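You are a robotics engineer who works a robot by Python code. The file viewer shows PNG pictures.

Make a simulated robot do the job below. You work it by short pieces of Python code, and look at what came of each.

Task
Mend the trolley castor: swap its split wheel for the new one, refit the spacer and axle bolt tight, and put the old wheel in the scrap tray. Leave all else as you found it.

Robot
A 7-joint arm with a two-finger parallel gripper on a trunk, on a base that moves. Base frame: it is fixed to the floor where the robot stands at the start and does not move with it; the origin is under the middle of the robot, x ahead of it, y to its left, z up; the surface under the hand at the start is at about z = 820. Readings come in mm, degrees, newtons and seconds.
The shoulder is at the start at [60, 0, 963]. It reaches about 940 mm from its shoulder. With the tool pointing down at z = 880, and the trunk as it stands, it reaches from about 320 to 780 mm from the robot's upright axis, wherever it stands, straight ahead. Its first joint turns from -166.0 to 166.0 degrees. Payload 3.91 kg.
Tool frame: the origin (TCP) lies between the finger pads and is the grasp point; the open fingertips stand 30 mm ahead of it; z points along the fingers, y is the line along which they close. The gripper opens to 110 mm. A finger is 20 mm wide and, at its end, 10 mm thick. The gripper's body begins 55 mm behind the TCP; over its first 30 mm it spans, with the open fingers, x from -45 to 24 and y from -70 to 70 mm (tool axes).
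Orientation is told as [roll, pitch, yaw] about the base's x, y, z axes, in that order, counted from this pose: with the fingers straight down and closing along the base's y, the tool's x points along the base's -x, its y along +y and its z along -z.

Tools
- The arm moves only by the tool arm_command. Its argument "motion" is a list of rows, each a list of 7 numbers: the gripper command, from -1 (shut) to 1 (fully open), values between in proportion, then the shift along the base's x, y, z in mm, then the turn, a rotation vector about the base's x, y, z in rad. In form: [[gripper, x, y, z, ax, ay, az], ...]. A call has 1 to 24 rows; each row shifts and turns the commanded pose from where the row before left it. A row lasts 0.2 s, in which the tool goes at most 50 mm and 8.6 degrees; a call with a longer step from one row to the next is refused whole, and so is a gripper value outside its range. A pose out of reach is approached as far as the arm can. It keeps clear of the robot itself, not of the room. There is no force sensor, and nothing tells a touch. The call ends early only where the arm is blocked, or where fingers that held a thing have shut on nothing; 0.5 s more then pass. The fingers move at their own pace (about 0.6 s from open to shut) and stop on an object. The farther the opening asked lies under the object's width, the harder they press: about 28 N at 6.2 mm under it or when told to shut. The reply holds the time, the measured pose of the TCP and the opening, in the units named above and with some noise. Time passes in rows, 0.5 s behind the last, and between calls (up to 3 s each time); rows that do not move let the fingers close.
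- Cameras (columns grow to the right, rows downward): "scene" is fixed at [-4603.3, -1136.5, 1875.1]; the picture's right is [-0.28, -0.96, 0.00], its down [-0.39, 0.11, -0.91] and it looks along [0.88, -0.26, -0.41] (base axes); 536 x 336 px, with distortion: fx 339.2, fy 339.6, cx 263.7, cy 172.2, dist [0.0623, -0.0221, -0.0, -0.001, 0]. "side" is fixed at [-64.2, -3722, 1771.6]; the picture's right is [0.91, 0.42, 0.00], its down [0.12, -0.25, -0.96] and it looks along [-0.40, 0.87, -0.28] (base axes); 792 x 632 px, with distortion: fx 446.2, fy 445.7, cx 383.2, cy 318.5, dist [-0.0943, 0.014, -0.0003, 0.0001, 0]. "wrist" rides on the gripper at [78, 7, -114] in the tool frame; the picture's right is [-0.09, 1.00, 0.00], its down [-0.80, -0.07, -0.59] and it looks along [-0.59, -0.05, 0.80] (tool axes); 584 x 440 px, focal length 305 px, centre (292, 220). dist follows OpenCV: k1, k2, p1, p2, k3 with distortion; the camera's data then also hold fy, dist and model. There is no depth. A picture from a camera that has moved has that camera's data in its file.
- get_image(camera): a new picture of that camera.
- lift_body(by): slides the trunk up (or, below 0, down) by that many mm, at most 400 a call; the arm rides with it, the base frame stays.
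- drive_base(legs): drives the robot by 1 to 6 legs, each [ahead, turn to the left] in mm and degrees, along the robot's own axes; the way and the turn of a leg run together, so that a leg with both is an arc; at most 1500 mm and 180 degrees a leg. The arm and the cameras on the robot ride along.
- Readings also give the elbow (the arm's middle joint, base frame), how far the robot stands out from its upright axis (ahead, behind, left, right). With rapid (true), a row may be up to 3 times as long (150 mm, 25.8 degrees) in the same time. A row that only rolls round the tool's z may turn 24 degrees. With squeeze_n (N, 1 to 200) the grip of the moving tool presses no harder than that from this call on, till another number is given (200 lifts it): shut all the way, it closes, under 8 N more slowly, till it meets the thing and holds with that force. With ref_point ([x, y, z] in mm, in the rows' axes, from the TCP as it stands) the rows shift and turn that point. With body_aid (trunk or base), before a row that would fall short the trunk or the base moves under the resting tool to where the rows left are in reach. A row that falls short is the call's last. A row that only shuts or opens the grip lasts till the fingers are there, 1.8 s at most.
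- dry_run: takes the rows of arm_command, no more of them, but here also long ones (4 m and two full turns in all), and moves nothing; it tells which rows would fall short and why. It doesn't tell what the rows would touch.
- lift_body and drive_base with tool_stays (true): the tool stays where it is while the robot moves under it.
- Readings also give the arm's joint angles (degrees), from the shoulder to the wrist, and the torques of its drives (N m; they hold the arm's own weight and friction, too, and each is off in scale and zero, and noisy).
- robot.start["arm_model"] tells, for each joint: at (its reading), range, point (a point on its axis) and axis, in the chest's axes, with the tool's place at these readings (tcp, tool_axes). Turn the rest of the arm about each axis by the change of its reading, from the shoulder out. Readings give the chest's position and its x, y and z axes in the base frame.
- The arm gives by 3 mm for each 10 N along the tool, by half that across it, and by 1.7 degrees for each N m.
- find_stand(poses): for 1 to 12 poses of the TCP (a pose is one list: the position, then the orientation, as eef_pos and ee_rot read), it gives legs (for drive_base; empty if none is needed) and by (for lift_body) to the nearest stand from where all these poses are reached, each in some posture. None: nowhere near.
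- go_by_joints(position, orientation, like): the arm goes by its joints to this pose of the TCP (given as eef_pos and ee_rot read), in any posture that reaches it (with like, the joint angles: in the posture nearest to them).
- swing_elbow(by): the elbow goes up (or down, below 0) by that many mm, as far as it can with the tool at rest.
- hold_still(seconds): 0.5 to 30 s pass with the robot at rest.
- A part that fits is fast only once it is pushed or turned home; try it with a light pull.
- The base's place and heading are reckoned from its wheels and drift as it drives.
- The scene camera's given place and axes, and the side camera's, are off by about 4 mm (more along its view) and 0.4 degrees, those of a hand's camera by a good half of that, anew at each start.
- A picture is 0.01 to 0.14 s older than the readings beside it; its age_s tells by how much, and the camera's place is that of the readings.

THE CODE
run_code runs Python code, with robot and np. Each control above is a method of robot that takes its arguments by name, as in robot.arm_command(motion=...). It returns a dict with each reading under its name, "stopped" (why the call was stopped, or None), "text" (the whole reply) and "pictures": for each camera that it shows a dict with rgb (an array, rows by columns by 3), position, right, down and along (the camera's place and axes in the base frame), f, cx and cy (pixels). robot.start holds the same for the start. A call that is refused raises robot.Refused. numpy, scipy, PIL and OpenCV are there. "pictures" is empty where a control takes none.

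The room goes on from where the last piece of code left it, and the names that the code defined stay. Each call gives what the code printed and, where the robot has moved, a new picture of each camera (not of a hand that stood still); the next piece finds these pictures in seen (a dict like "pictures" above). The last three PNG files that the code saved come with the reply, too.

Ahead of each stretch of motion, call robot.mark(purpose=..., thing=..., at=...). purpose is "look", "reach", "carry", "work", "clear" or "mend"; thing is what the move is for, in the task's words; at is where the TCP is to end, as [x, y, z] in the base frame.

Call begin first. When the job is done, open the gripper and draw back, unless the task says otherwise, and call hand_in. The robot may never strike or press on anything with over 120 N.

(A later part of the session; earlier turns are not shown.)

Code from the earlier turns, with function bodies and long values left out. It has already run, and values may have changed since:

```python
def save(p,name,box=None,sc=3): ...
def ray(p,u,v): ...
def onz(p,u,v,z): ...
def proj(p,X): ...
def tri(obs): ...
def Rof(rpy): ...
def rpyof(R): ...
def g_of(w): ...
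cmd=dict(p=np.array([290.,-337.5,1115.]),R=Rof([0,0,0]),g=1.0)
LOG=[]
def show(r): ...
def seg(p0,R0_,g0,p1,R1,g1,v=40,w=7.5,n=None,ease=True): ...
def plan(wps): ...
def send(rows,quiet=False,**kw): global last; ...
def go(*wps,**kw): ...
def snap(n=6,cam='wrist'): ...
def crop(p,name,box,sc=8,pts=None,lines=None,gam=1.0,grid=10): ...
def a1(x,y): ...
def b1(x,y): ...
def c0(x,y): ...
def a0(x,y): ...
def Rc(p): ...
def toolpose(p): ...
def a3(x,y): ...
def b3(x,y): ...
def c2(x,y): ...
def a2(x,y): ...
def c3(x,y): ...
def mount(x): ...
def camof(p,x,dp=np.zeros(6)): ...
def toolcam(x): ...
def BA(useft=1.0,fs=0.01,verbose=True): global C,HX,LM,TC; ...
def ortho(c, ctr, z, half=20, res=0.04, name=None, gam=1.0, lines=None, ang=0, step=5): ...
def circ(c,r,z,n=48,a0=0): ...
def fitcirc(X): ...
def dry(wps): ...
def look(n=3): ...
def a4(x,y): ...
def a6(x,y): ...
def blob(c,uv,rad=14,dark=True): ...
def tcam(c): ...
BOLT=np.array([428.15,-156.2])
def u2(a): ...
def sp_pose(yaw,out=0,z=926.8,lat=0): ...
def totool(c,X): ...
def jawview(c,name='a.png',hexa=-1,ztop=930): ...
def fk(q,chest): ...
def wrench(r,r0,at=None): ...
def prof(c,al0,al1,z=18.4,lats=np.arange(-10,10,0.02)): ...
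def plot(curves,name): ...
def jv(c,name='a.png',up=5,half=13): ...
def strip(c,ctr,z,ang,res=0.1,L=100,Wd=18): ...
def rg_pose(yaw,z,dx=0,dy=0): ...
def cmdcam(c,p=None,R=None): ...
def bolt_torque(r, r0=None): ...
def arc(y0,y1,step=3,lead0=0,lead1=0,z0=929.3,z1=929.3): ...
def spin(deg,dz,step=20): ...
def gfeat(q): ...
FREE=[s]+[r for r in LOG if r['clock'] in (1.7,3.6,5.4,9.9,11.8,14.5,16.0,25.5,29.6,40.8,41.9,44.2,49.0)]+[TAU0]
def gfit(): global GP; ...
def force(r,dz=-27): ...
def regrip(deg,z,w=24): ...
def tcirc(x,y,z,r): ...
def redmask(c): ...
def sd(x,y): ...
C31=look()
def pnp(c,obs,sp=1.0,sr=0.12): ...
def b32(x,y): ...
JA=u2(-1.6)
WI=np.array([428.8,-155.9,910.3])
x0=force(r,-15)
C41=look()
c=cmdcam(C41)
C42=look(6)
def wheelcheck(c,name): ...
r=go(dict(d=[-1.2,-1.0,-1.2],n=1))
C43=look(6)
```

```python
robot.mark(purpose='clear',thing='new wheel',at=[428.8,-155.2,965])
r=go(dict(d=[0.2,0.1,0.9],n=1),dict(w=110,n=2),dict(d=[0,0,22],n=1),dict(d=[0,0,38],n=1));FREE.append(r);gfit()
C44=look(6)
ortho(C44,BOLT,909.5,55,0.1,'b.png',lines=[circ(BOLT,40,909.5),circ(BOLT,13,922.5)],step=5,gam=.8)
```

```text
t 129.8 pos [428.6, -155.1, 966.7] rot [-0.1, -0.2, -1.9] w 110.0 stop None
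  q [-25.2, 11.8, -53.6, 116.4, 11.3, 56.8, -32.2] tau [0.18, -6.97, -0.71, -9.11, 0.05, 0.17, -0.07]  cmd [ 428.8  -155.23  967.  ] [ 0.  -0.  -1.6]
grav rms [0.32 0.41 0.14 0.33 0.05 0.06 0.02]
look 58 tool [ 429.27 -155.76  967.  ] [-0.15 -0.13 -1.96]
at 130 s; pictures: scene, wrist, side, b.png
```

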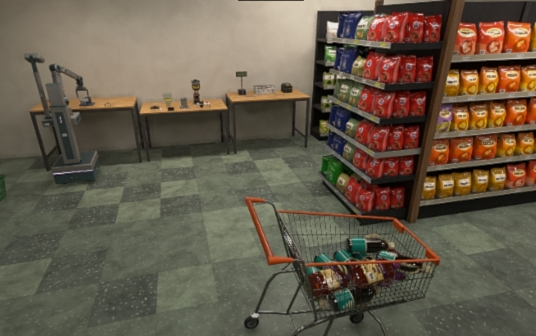

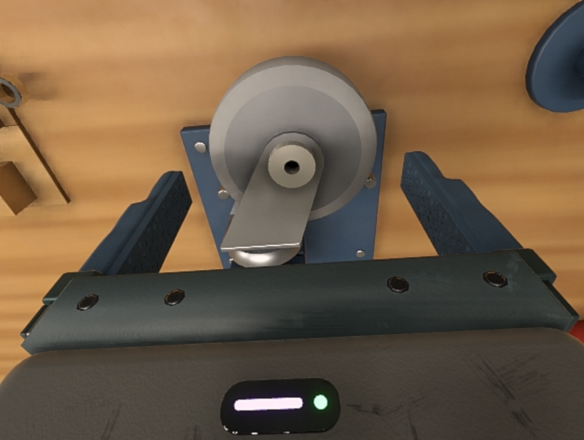

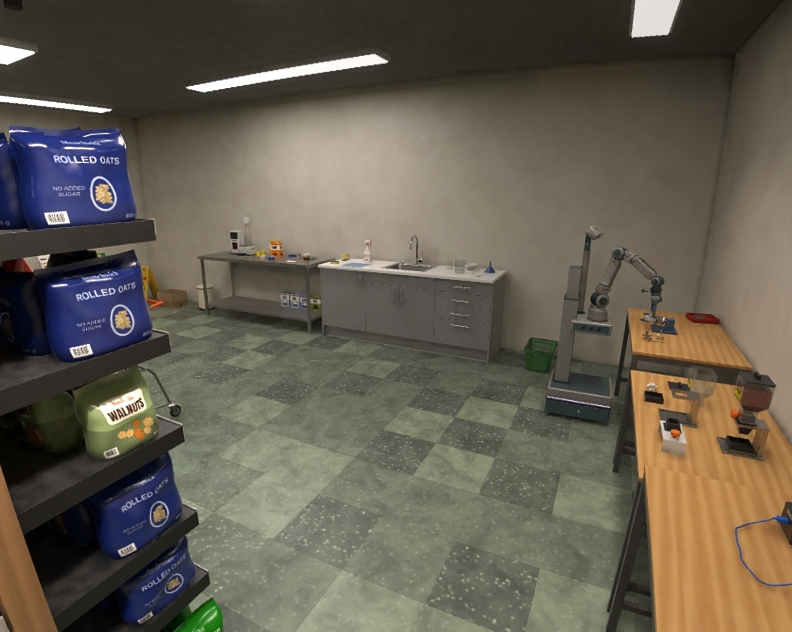

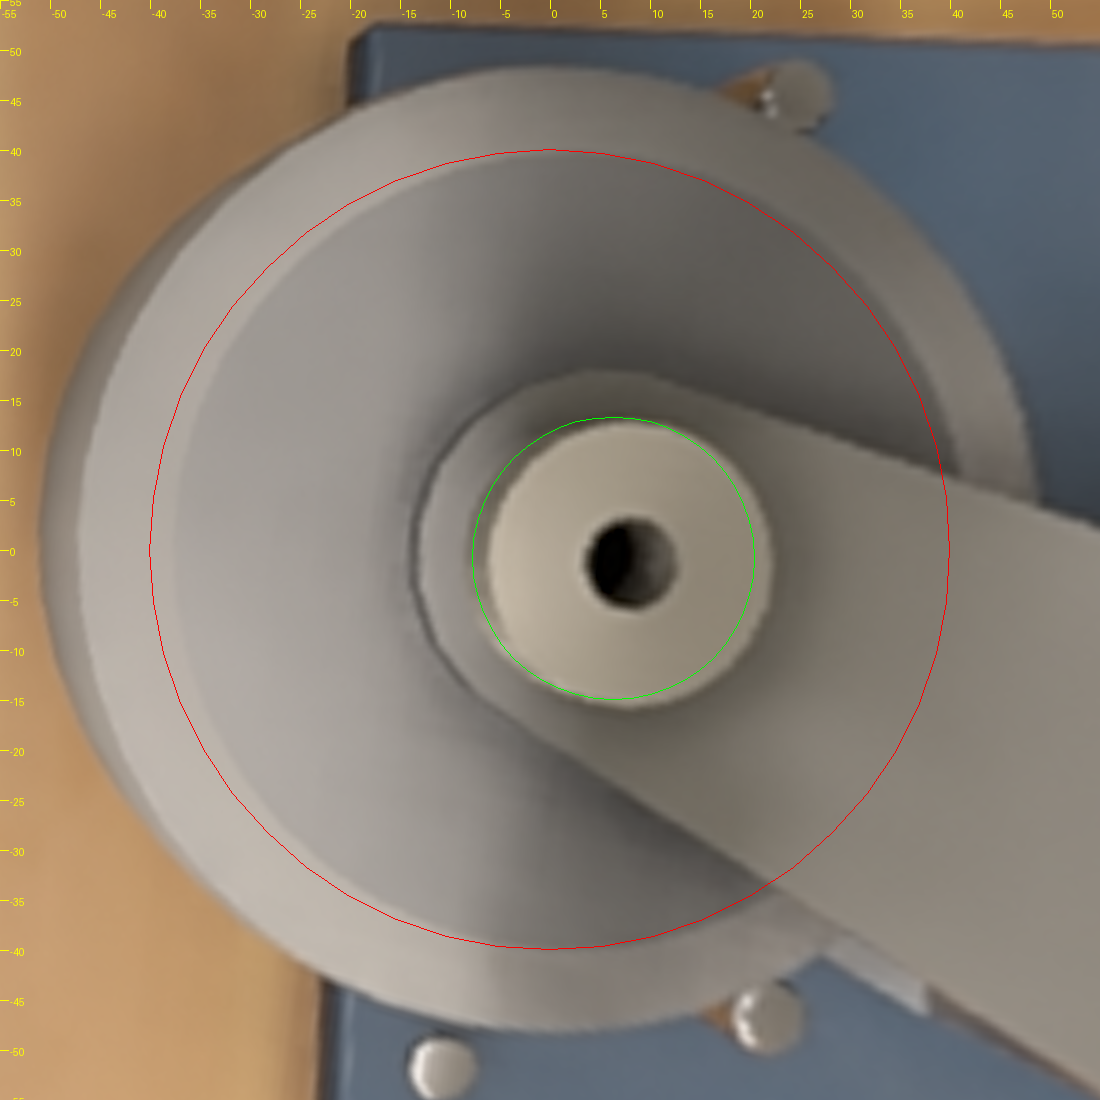

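```python
robot.mark(purpose='reach',thing='axle bolt',at=[460,-436.8,912])
r=go(dict(p=[436,-215,975],R=[0,0,13],w=90,n=2),dict(p=[457,-415,958],R=[0,0,56],w=36,n=6),dict(p=[460,-436.8,932],R=[0,0,71],w=30,n=2));FREE.append(r);gfit()
C45=look(5);c=cmdcam(C45)
ortho(c,np.array([460,-436.8]),888.5,25,0.05,'a.png',lines=[circ([460,-436.8],7.5,888.5,6,41),circ([460,-436.8],5.1,854.4)],gam=.8)
c=cmdcam(C31,np.array([460,-436.8,935]),Rof([0,0,11]))
ortho(c,np.array([460,-436.8]),888.5,25,0.05,'b.png',lines=[circ([460,-436.8],7.5,888.5,6,41),circ([460,-436.8],5.1,854.4)],gam=.8)
```

```text
t 132.3 pos [460.4, -438.8, 931.9] rot [-0.2, -0.1, 71.0] w 29.8 stop None
  q [27.9, 40.4, -32.5, 77.4, 22.2, 68.4, -133.3] tau [-0.74, -15.07, -2.02, -8.57, 0.06, -0.01, 0.01]  cmd [ 460.  -436.8  932. ] [ 0.  0. 71.]
grav rms [0.33 0.4  0.14 0.33 0.06 0.06 0.03]
look 59 tool [ 460.44 -436.18  931.69] [-0.17 -0.12 70.91]
at 132 s; pictures: scene, wrist, side, a.png, b.png
```

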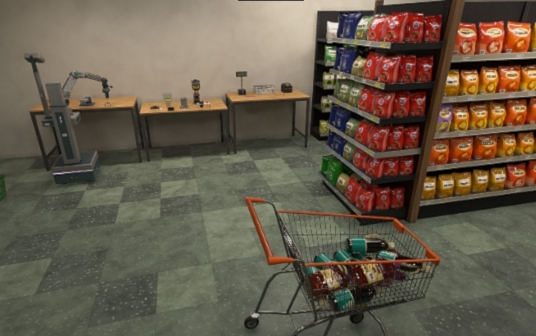

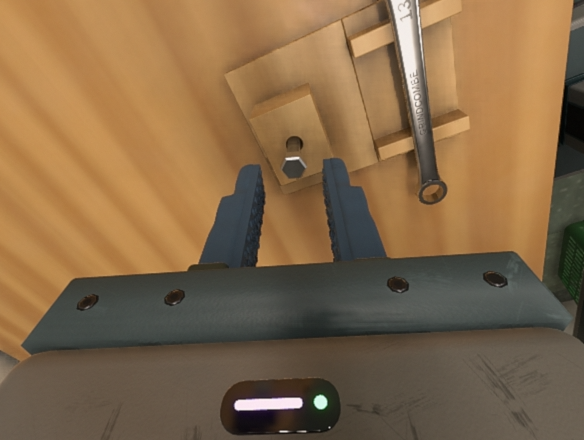

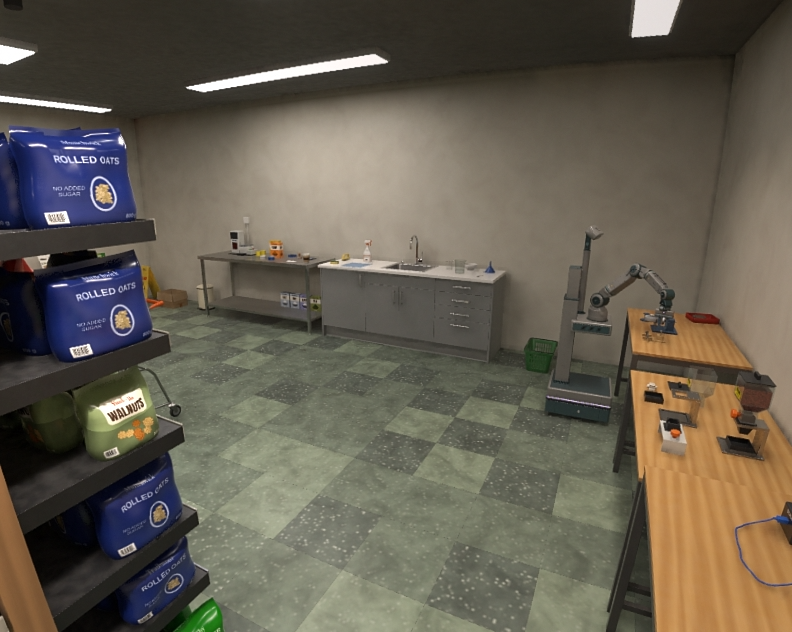

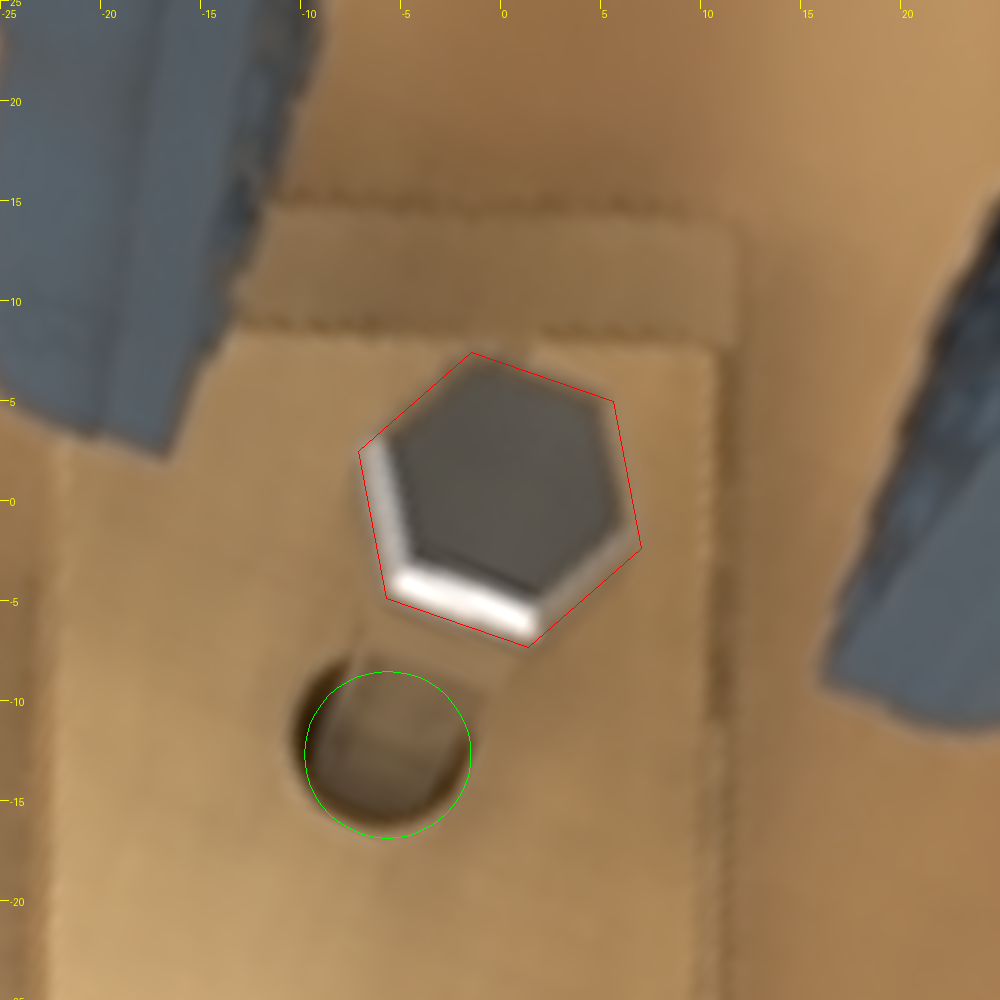

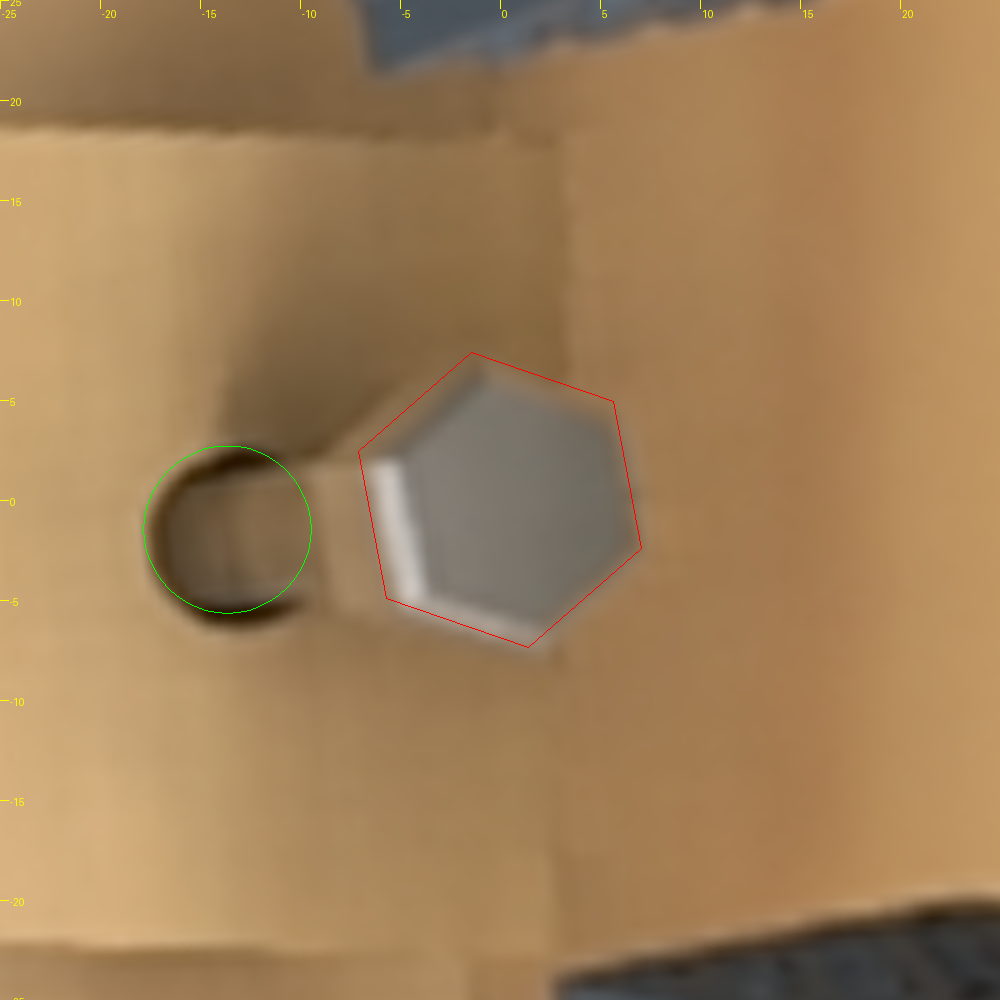

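```python
r=go(dict(p=[460,-436.6,912.2],w=22,n=2),dict(w=0,n=1));force(r)
robot.mark(purpose='carry',thing='axle bolt',at=[428.5,-156,961])
r=go(dict(d=[0,0,40],n=3))
C46=look(5);crop(C46,'a.png',(263,105,323,200),11,lines=[tcirc(0,0,86,3.7),proj(TC,circ([0,0],7.5,23.5,6,30))])
print([l for l in LOG[-4]['text'].split('\n') if 'allow' in l or 'elbow' in l])
for y in [131,160,175,191]:
    print(y);dry([dict(p=[450,-360,1020],R=[0,0,90],n=1),dict(p=[428.5,-156,1020],R=[0,0,y],n=1),dict(d=[0,0,-60],n=1)])
```

```text
t 133.5 pos [459.2, -436.4, 912.4] rot [-0.2, -0.1, 70.9] w 11.8 stop None
  q [28.1, 41.2, -31.8, 79.2, 22.6, 65.7, -133.6] tau [-0.5, -15.29, -1.96, -8.92, -0.02, 0.08, -0.03]  cmd [ 460.  -436.6  912.2] [ 0.  0. 71.]
  F [ 0.07 -0.13 -0.68] Mz 0.02 fk [ 459.61 -436.35  912.79]
t 134.6 pos [460.1, -436.6, 952.5] rot [-0.2, -0.1, 70.9] w 11.8 stop None
  q [28.2, 38.9, -32.1, 76.0, 21.0, 70.7, -132.3] tau [0.04, -14.56, -1.75, -9.32, -0.05, 0.14, 0.01]  cmd [ 460.  -436.6  952.2] [ 0.  0. 71.]
look 60 tool [ 459.2  -435.09  952.8 ] [-0.2  -0.13 70.9 ]
['elbow: [164.4, 14.1, 1331.1]', "joints allow a turn about the tool's z of: [260.0, -140.0]"]
131
every row is in reach
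160
every row is in reach
175
every row is in reach
191
every row is in reach
at 135 s; pictures: scene, wrist, side, a.png
```

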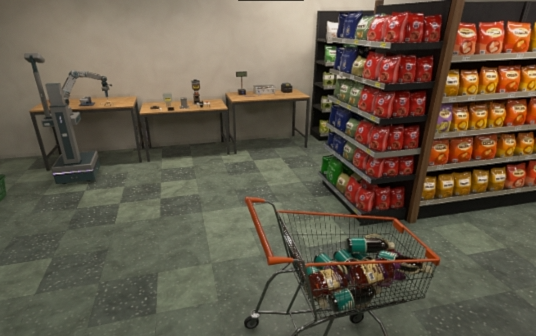

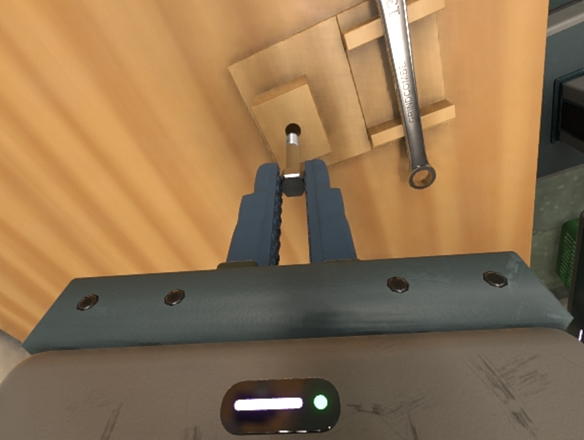

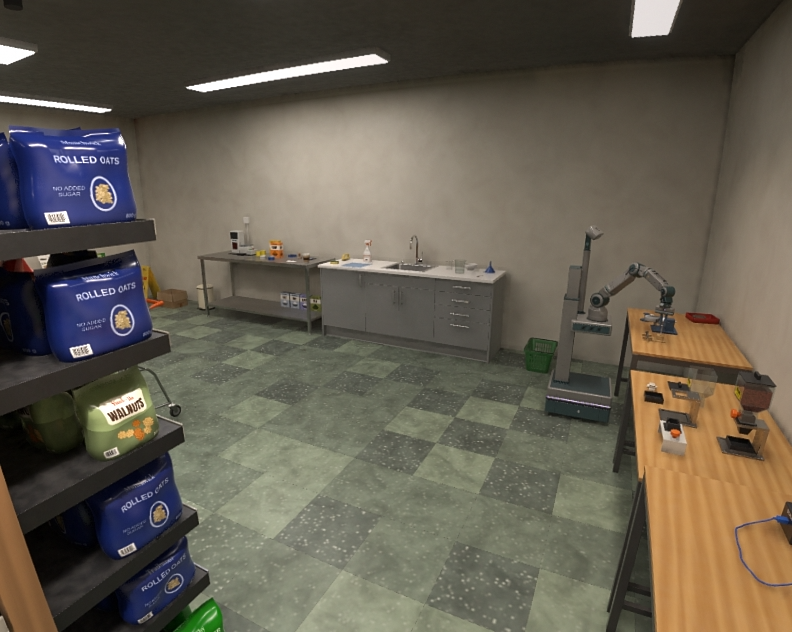

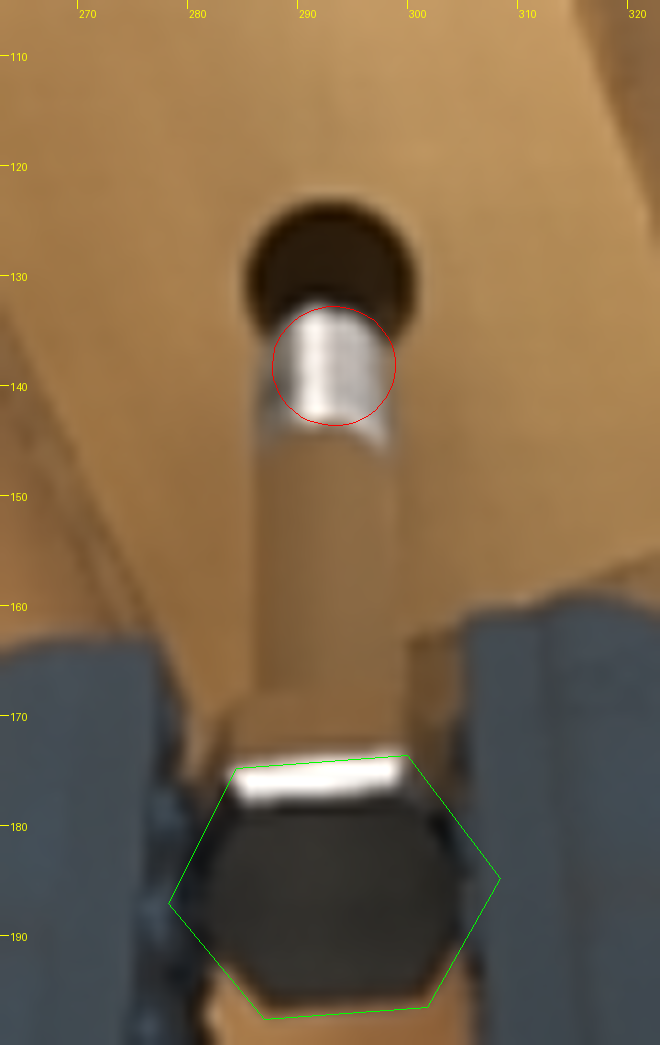

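```python
r=go(dict(p=[455,-395,1005],R=[0,0,92],n=3),dict(p=[440,-260,1032],R=[0,0,145],n=7),dict(p=[429,-162,1025],R=[0,0,185],n=5),dict(p=[428.8,-156.2,1013],R=[0,0,191],n=2));FREE.append(r);gfit()
print(r['text'])
C47=look(6)
def tipview(c,zt,name='a.png'):
    crop(c,name,(268,112,318,157),22,lines=[tcirc(0,-0.4,86,3.7),tcirc(0,-0.4,zt,4.3),tcirc(0,-0.4,zt,13)])
tipview(C47,90.4)
ortho(tcam(C47),np.array([0,-0.0]),-90.4,20,0.04,'b.png',lines=[circ([0,0.4],13,-90.4),circ([0,0.4],4.3,-90.4),circ([0,0.4],3.7,-86)],step=2)
```

```text
t 138.5 pos [429.7, -157.0, 1013.8] rot [0.1, 0.1, -169.3] w 11.8 stop None
  q [91.9, 40.2, 98.4, 111.2, -40.6, 79.0, -172.4] tau [0.02, -8.13, 4.44, -7.6, 0.07, -0.01, -0.01]  cmd [ 428.8 -156.2 1013. ] [   0.    0. -169.]
grav rms [0.33 0.38 0.16 0.33 0.06 0.06 0.03]
clock: 138.5
eef_pos: [429.7, -157.0, 1013.8]
ee_rot: [0.1, 0.1, -169.3]
grip_width: 11.8
joint angles: [91.9, 40.2, 98.4, 111.2, -40.6, 79.0, -172.4]
joint torques: [0.02, -8.13, 4.44, -7.6, 0.07, -0.01, -0.01]
elbow: [88.6, -243.4, 1256.1]
joints allow a turn about the tool's z of: [360.0, -20.0]
trunk travel left (down, up): [-408.0, 202.0]
robot x, y, heading: [-1.2, -0.1, -0.2]
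stands out: [531.0, 250.0, 258.0, 323.0]
chest position: [-0.1, 0.5, 964.0]
chest axes: [[1.0, -0.0001, 0.0], [0.0001, 1.0, -0.0001], [0.0, 0.0001, 1.0]]
look 61 tool [ 428.4  -155.91 1015.52] [   0.01    0.06 -169.4 ]
at 139 s; pictures: scene, wrist, side, a.png, b.png
```

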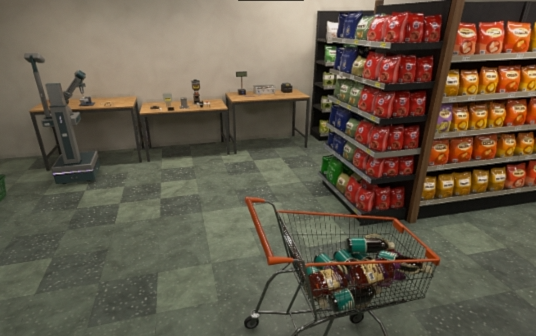

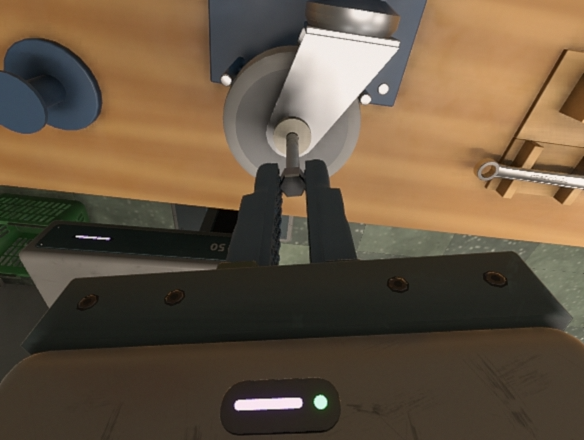

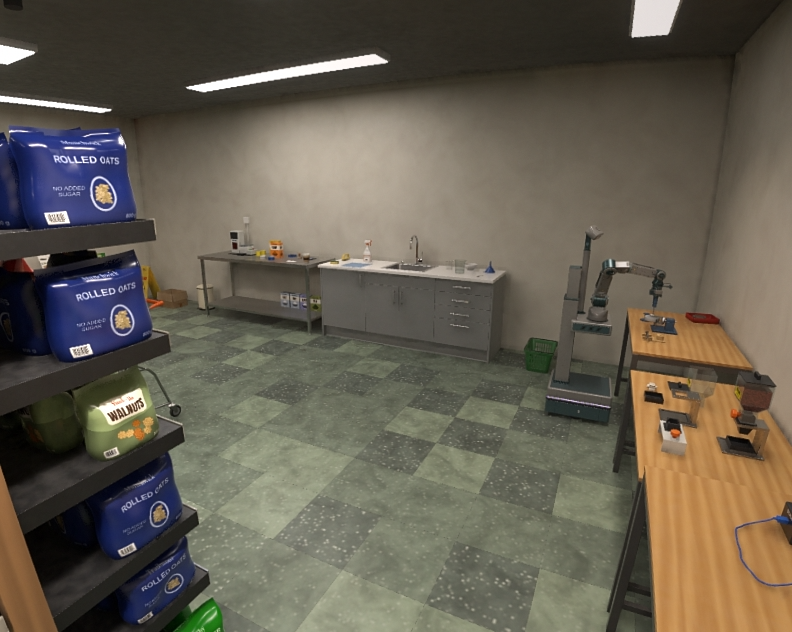

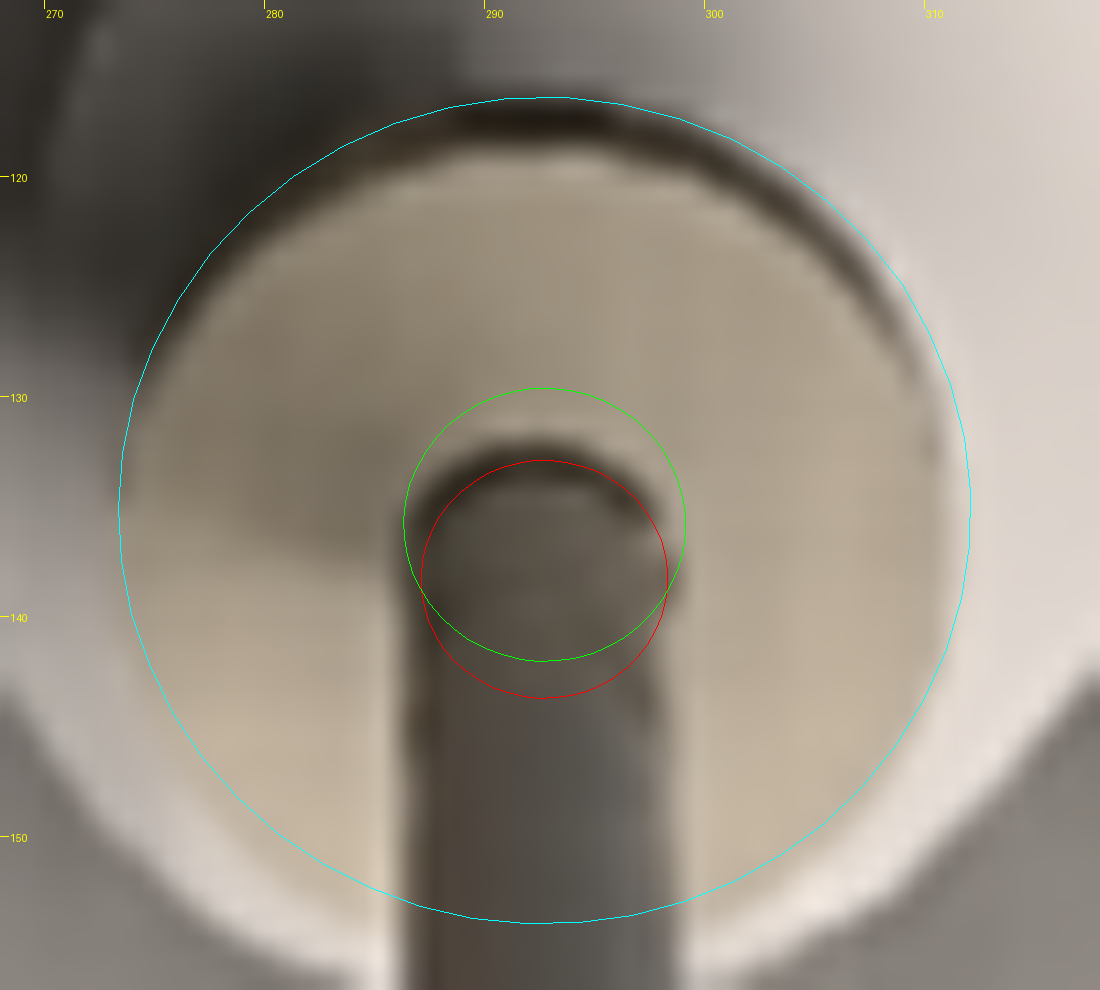

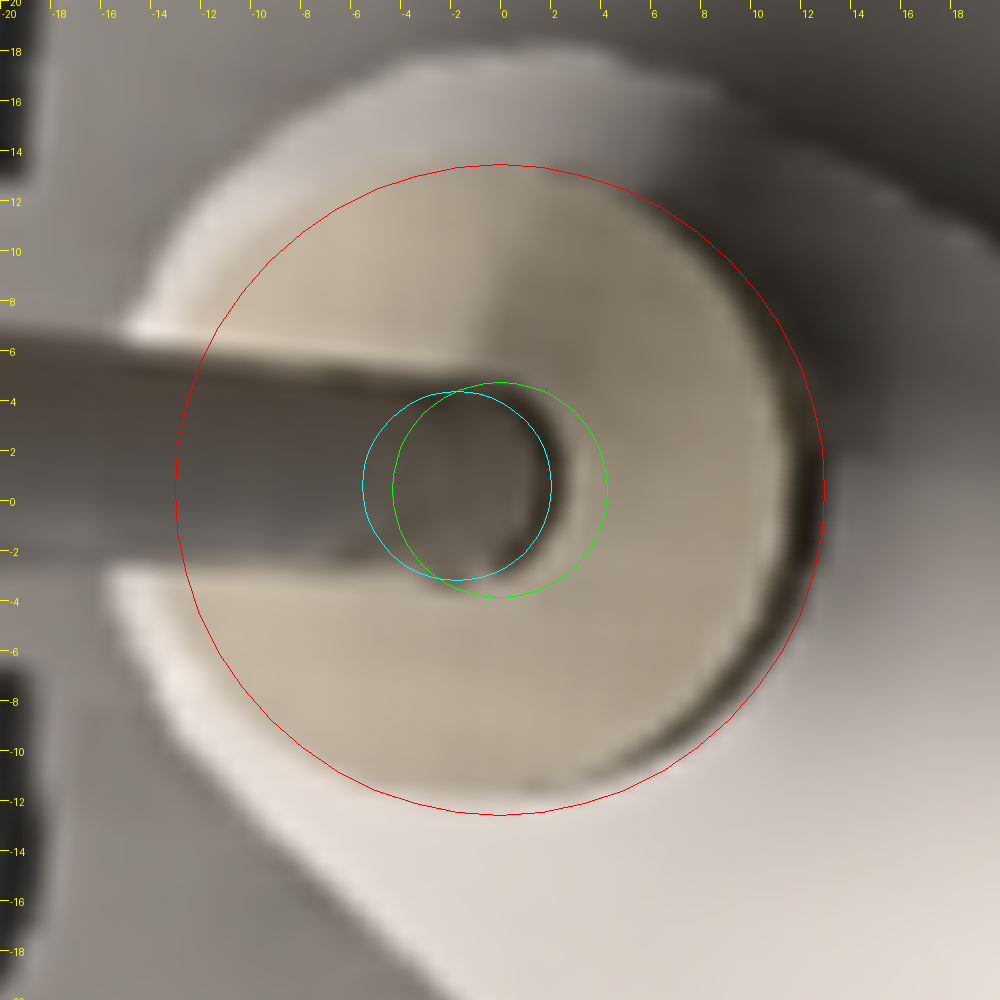

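```python
r=go(dict(d=cmd['R']@np.array([-1.8,-0.2,3.0]),n=2));x0=force(r,-86)
C48=look(6)
ortho(tcam(C48),np.array([0,-0.0]),-88,20,0.04,'b.png',lines=[circ([0,0.55],13,-88),circ([0,0.55],4.3,-88),circ([0,0.55],3.7,-86)],step=2)
```

```text
t 139.3 pos [427.3, -157.0, 1010.6] rot [0.1, 0.1, -169.4] w 11.8 stop None
  q [91.4, 43.6, 100.2, 111.8, -43.4, 80.9, -169.7] tau [-1.02, -8.43, 4.95, -7.08, -0.05, 0.1, -0.01]  cmd [ 426.99 -156.35 1010.  ] [   0.    0. -169.]
  F [0.15 0.2  0.15] Mz 0.03 fk [ 427.48 -156.66 1011.73]
look 62 tool [ 428.35 -158.12 1011.38] [   0.01    0.09 -169.38]
at 139 s; pictures: scene, wrist, side, b.png
```

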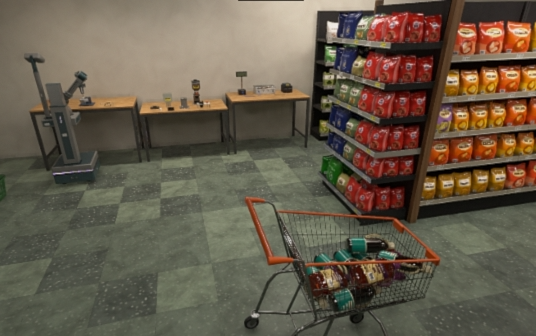

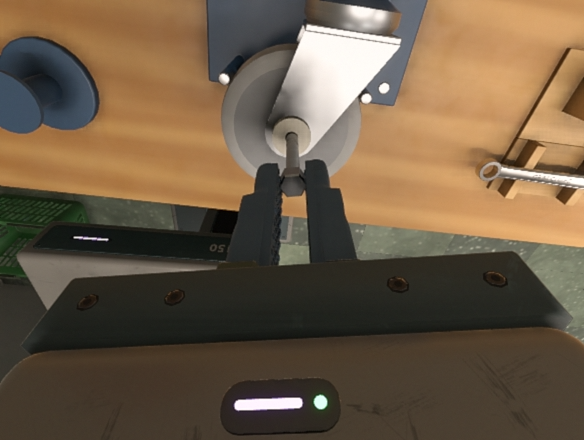

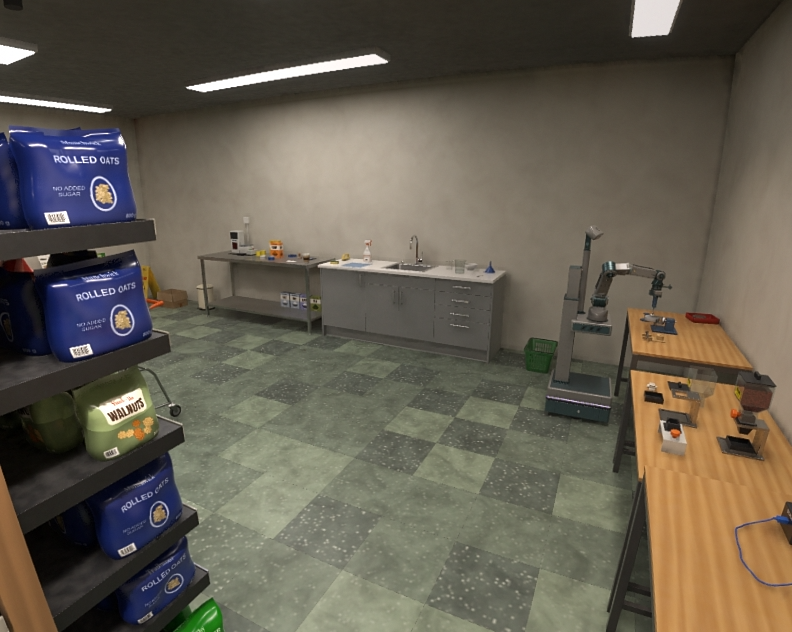

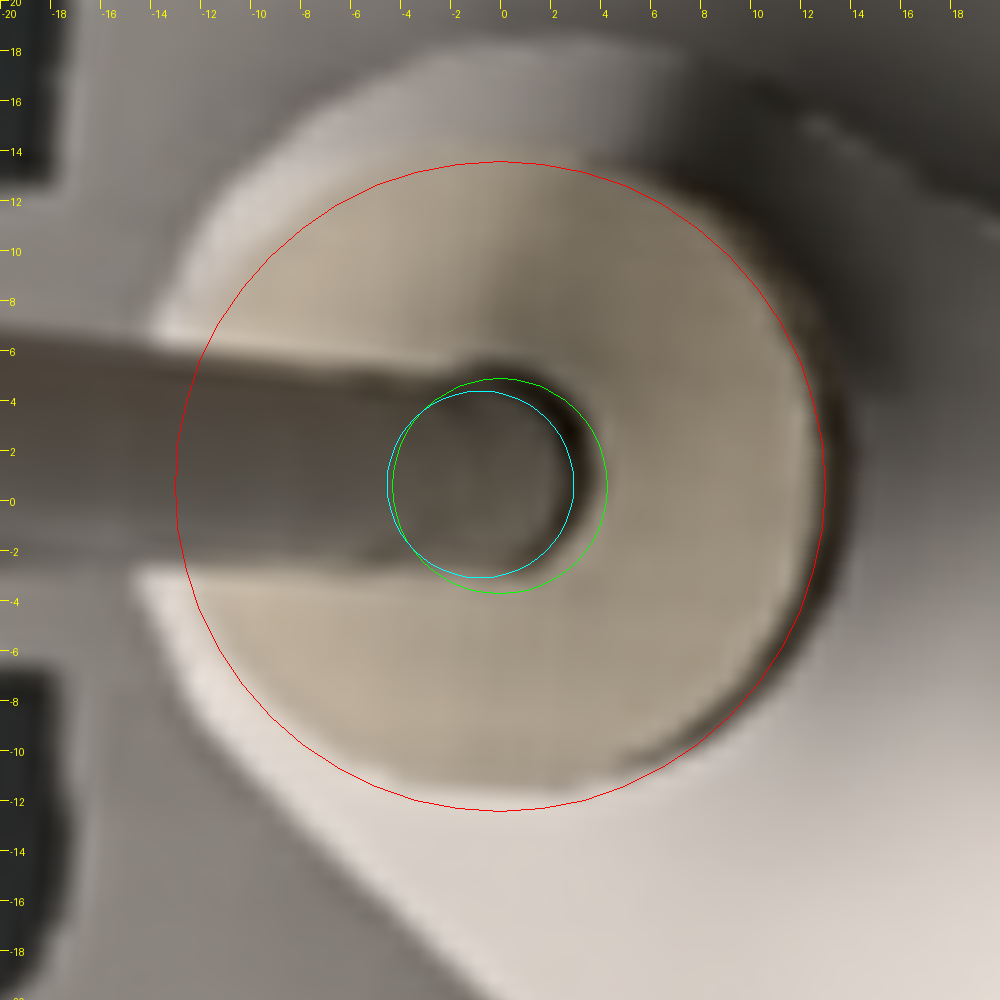

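```python
r=go(dict(d=cmd['R']@np.array([-0.5,-0.7,0.5]),n=1),dict(d=[0,0,-5],n=3));x=force(r,-86)
C49=look(3);crop(C49,'a.png',(258,105,328,200),10)
for dz,n in [(5,2),(6,2),(8,2)]:
    if x[2]>3.5: break
    r=go(dict(d=[0,0,-dz],n=n));x=force(r,-86)
C50=look(3);crop(C50,'b.png',(258,105,328,200),10)
```

```text
t 140.3 pos [427.4, -156.1, 1004.2] rot [0.1, 0.1, -169.4] w 11.8 stop None
  q [89.5, 50.3, 103.5, 112.7, -48.7, 85.3, -164.3] tau [-0.94, -9.28, 5.39, -6.6, -0.03, 0.08, -0.01]  cmd [ 426.37 -155.76 1004.5 ] [   0.    0. -169.]
  F [ 0.09  0.13 -0.16] Mz 0.03 fk [ 426.54 -155.75 1005.38]
look 63 tool [ 427.4  -156.11 1004.63] [  -0.09    0.13 -169.45]
t 141.0 pos [426.5, -156.0, 1000.1] rot [0.0, 0.4, -169.4] w 11.8 stop None
  q [89.6, 50.5, 103.2, 113.3, -49.1, 84.5, -164.0] tau [-0.83, -8.89, 4.84, -6.07, 0.13, 0.33, 0.01]  cmd [ 426.37 -155.76  999.5 ] [   0.    0. -169.]
  F [1.11 0.03 1.26] Mz 0.05 fk [ 426.72 -155.7  1000.82]
t 141.8 pos [427.2, -155.1, 992.6] rot [0.1, 0.4, -169.4] w 11.8 stop None
  q [89.5, 50.8, 102.7, 114.1, -49.6, 83.8, -163.6] tau [0.15, -8.91, 5.28, -5.62, 0.2, 0.36, 0.0]  cmd [ 426.37 -155.76  993.5 ] [   0.    0. -169.]
  F [ 1.35 -0.09  0.87] Mz 0.05 fk [ 426.26 -154.96  994.41]
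t 142.7 pos [425.4, -155.2, 985.1] rot [0.0, 0.3, -169.4] w 11.8 stop None
  q [89.1, 51.2, 101.8, 114.7, -50.2, 83.1, -163.3] tau [0.22, -9.3, 5.3, -5.58, 0.13, 0.21, 0.02]  cmd [ 426.37 -155.76  985.5 ] [   0.    0. -169.]
  F [ 0.79 -0.08  0.93] Mz 0.07 fk [ 426.76 -154.77  986.36]
look 64 tool [ 427.45 -156.23  985.51] [   0.01    0.14 -169.44]
at 143 s; pictures: scene, wrist, side, a.png, b.png
```

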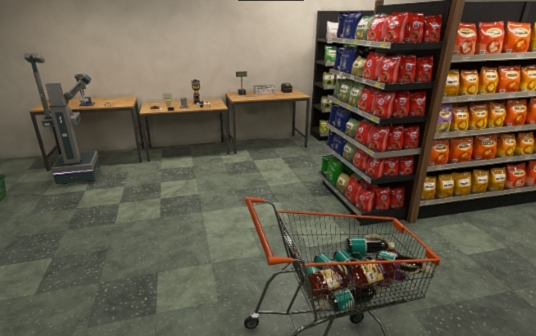

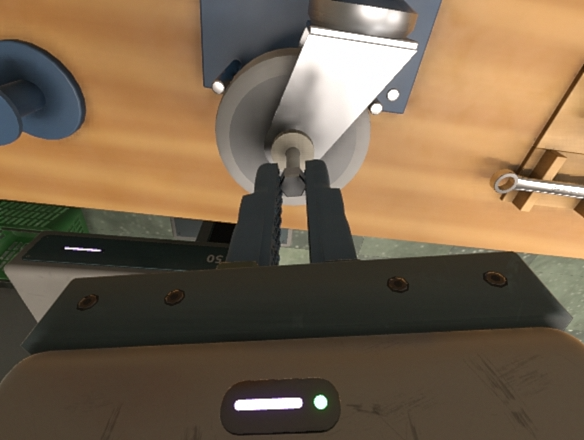

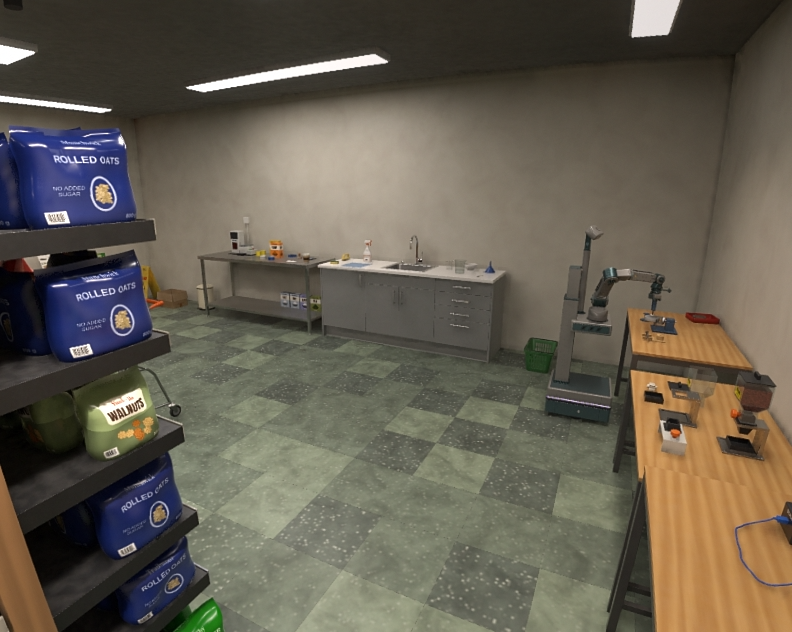

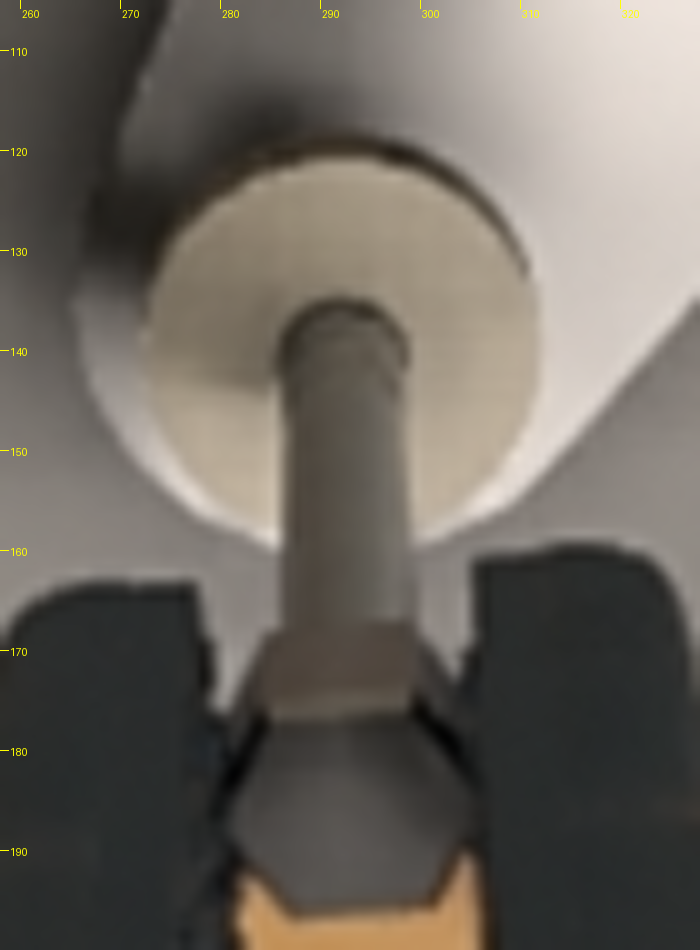

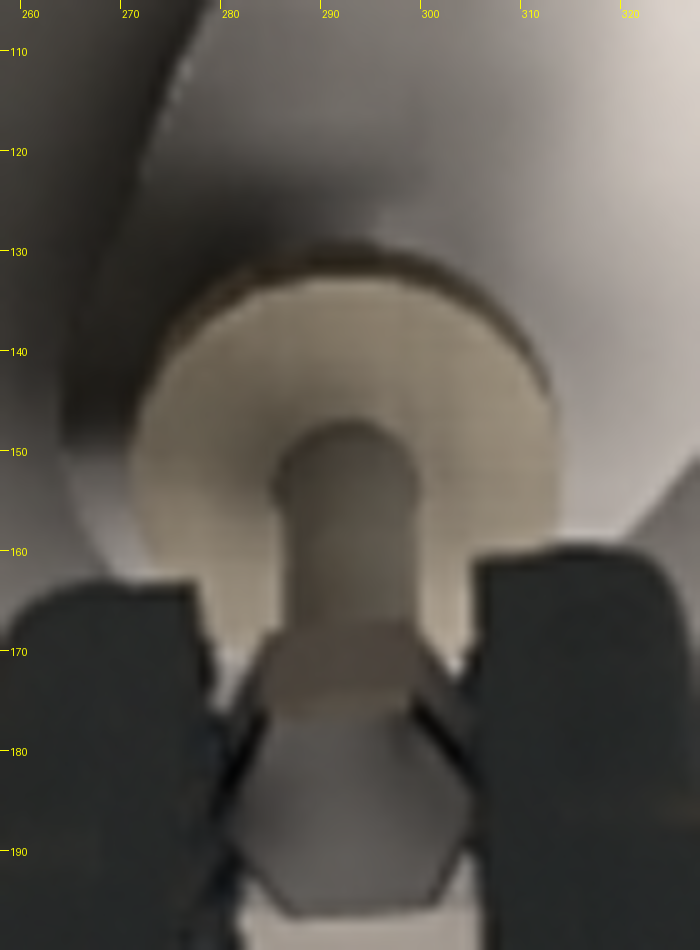

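```python
r=go(dict(p=[427.4,-155.9,965],n=4));x=force(r,-60)
if x[2]<3.5:
    r=go(dict(p=[427.6,-155.9,958.6],n=3));x=force(r,-60)
C51=look(3);crop(C51,'b.png',(240,130,350,230),8,gam=.7)
```

```text
t 143.9 pos [428.4, -155.1, 965.3] rot [0.0, 0.3, -169.4] w 11.8 stop None
  q [88.5, 52.1, 99.6, 116.5, -52.0, 80.9, -162.4] tau [-0.78, -9.3, 4.98, -6.13, -0.07, 0.09, 0.02]  cmd [ 427.4 -155.9  965. ] [   0.    0. -169.]
  F [0.05 0.32 1.06] Mz 0.06 fk [ 427.2  -155.42  965.85]
t 144.7 pos [428.8, -155.3, 961.7] rot [0.0, 0.1, -169.4] w 11.8 stop None
  q [88.2, 52.3, 99.1, 116.7, -52.4, 80.5, -162.2] tau [-1.07, -8.75, 4.04, -4.79, 0.01, 0.04, 0.0]  cmd [ 427.6 -155.9  958.6] [   0.    0. -169.]
  F [ 0.04 -0.09  5.28] Mz 0.04 fk [ 428.03 -155.2   962.2 ]
look 65 tool [ 426.56 -155.72  961.77] [  -0.03    0.1  -169.39]
at 145 s; pictures: scene, wrist, side, b.png
```

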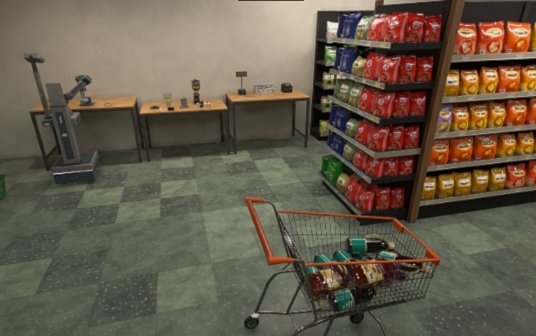

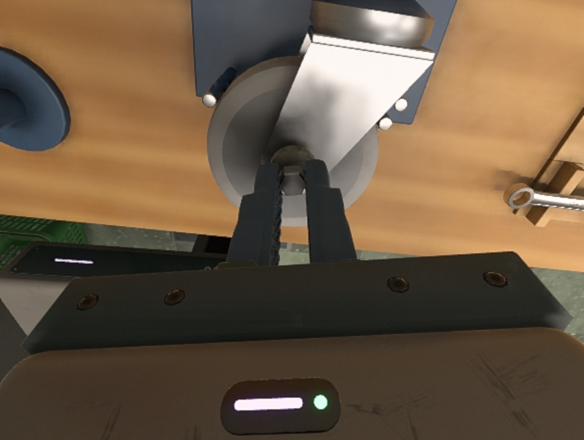

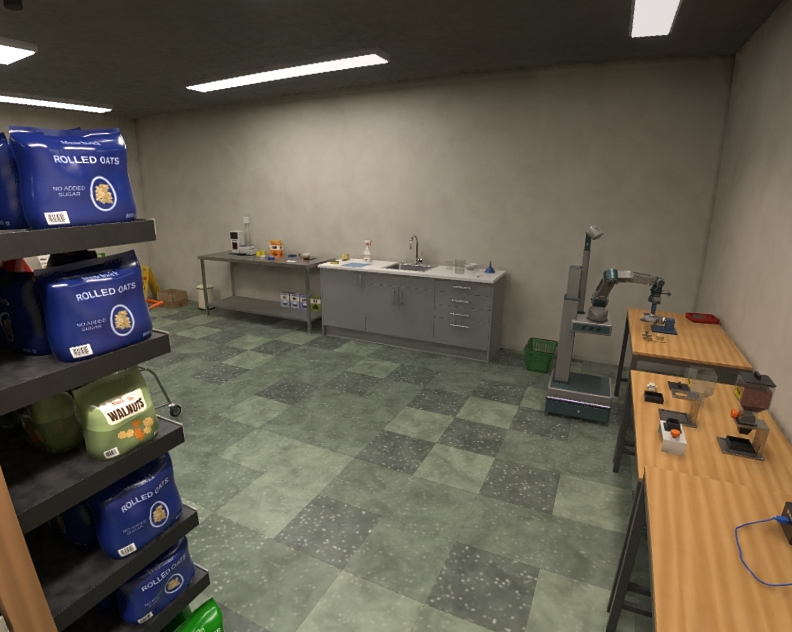

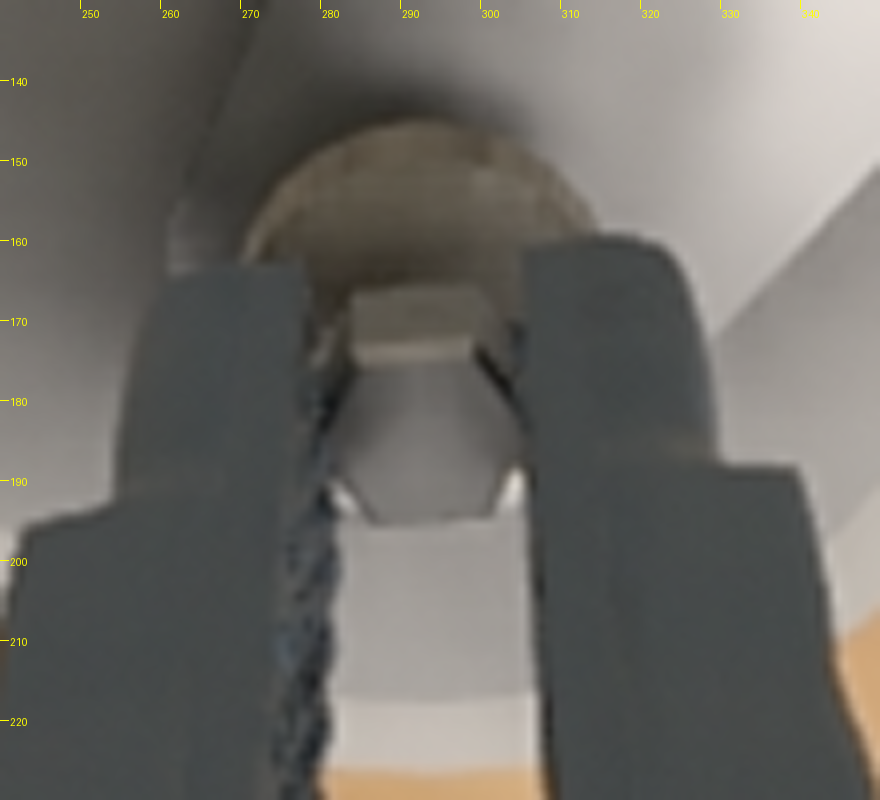

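```python
robot.mark(purpose='work',thing='axle bolt',at=[428.2,-156,954.5])
print(robot.dry_run(motion=[[-1,0,0,-0.05,0,0,-float(np.radians(15))]]*24)['text'])
def spin2(deg,d,step=18):
    n=int(np.ceil(abs(deg)/step));return send([[cmd['g'],*(np.array(d)/n),0,0,np.radians(deg)/n]]*n,rapid=True)
r=spin2(-180,[0.7,0,-0.6]);x=force(r)
r=spin2(-180,[0.2,0,-0.65]);x=force(r);IN=360
C52=look(3);crop(C52,'a.png',(240,130,350,230),8,gam=.7)
r=go(dict(d=[0,0,5],n=2));x=force(r)
C53=look(3);crop(C53,'b.png',(240,130,350,230),8,gam=.7);print(r['text'])
```

```text
every row is in reach
t 147.2 pos [427.7, -156.1, 960.3] rot [0.2, 0.0, 11.0] w 11.8 stop None
  q [76.9, 15.5, 61.8, 116.5, -16.2, 57.1, -18.0] tau [-0.58, -5.77, 1.37, -6.32, 0.1, -0.36, 0.02]  cmd [ 428.3 -155.9  958. ] [ 0.  0. 11.]
  F [-1.85 -0.07  8.31] Mz 0.07 fk [ 428.35 -155.72  958.9 ]
t 149.7 pos [429.1, -155.6, 959.4] rot [-0.1, -0.2, -169.2] w 11.8 stop None
  q [49.8, 9.4, 29.6, 116.4, -5.6, 55.7, 151.7] tau [-1.27, -6.37, 0.68, -7.33, 0.06, -0.45, -0.01]  cmd [ 428.5  -155.9   957.35] [   0.    0. -169.]
  F [-2.02  0.26  6.44] Mz 0.03 fk [ 428.86 -155.31  960.13]
look 66 tool [ 427.74 -156.15  960.04] [  -0.13   -0.17 -169.09]
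t 150.2 pos [429.2, -155.6, 959.4] rot [-0.2, -0.3, -169.2] w 11.8 stop None
  q [49.8, 9.3, 29.5, 116.5, -5.5, 55.8, 151.6] tau [-0.97, -9.76, 0.92, -12.02, 0.13, -0.27, -0.06]  cmd [ 428.5  -155.9   962.35] [   0.    0. -169.]
  F [-1.53 -0.22 -6.39] Mz -0.0 fk [ 428.85 -156.19  959.37]
look 67 tool [ 427.77 -156.15  960.06] [  -0.18   -0.25 -169.1 ]
clock: 150.2
eef_pos: [429.2, -155.6, 959.4]
ee_rot: [-0.2, -0.3, -169.2]
grip_width: 11.8
joint angles: [49.8, 9.3, 29.5, 116.5, -5.5, 55.8, 151.6]
joint torques: [-0.97, -9.76, 0.92, -12.02, 0.13, -0.27, -0.06]
elbow: [134.8, -59.7, 1332.9]
joints allow a turn about the tool's z of: [20.0, -360.0]
trunk travel left (down, up): [-408.0, 202.0]
robot x, y, heading: [-1.2, -0.1, -0.2]
stands out: [531.0, 250.0, 258.0, 258.0]
chest position: [0.7, -0.5, 961.8]
chest axes: [[1.0, 0.0, 0.0], [0.0, 1.0, 0.0], [0.0, 0.0, 1.0]]
at 150 s; pictures: scene, wrist, side, a.png, b.png
```

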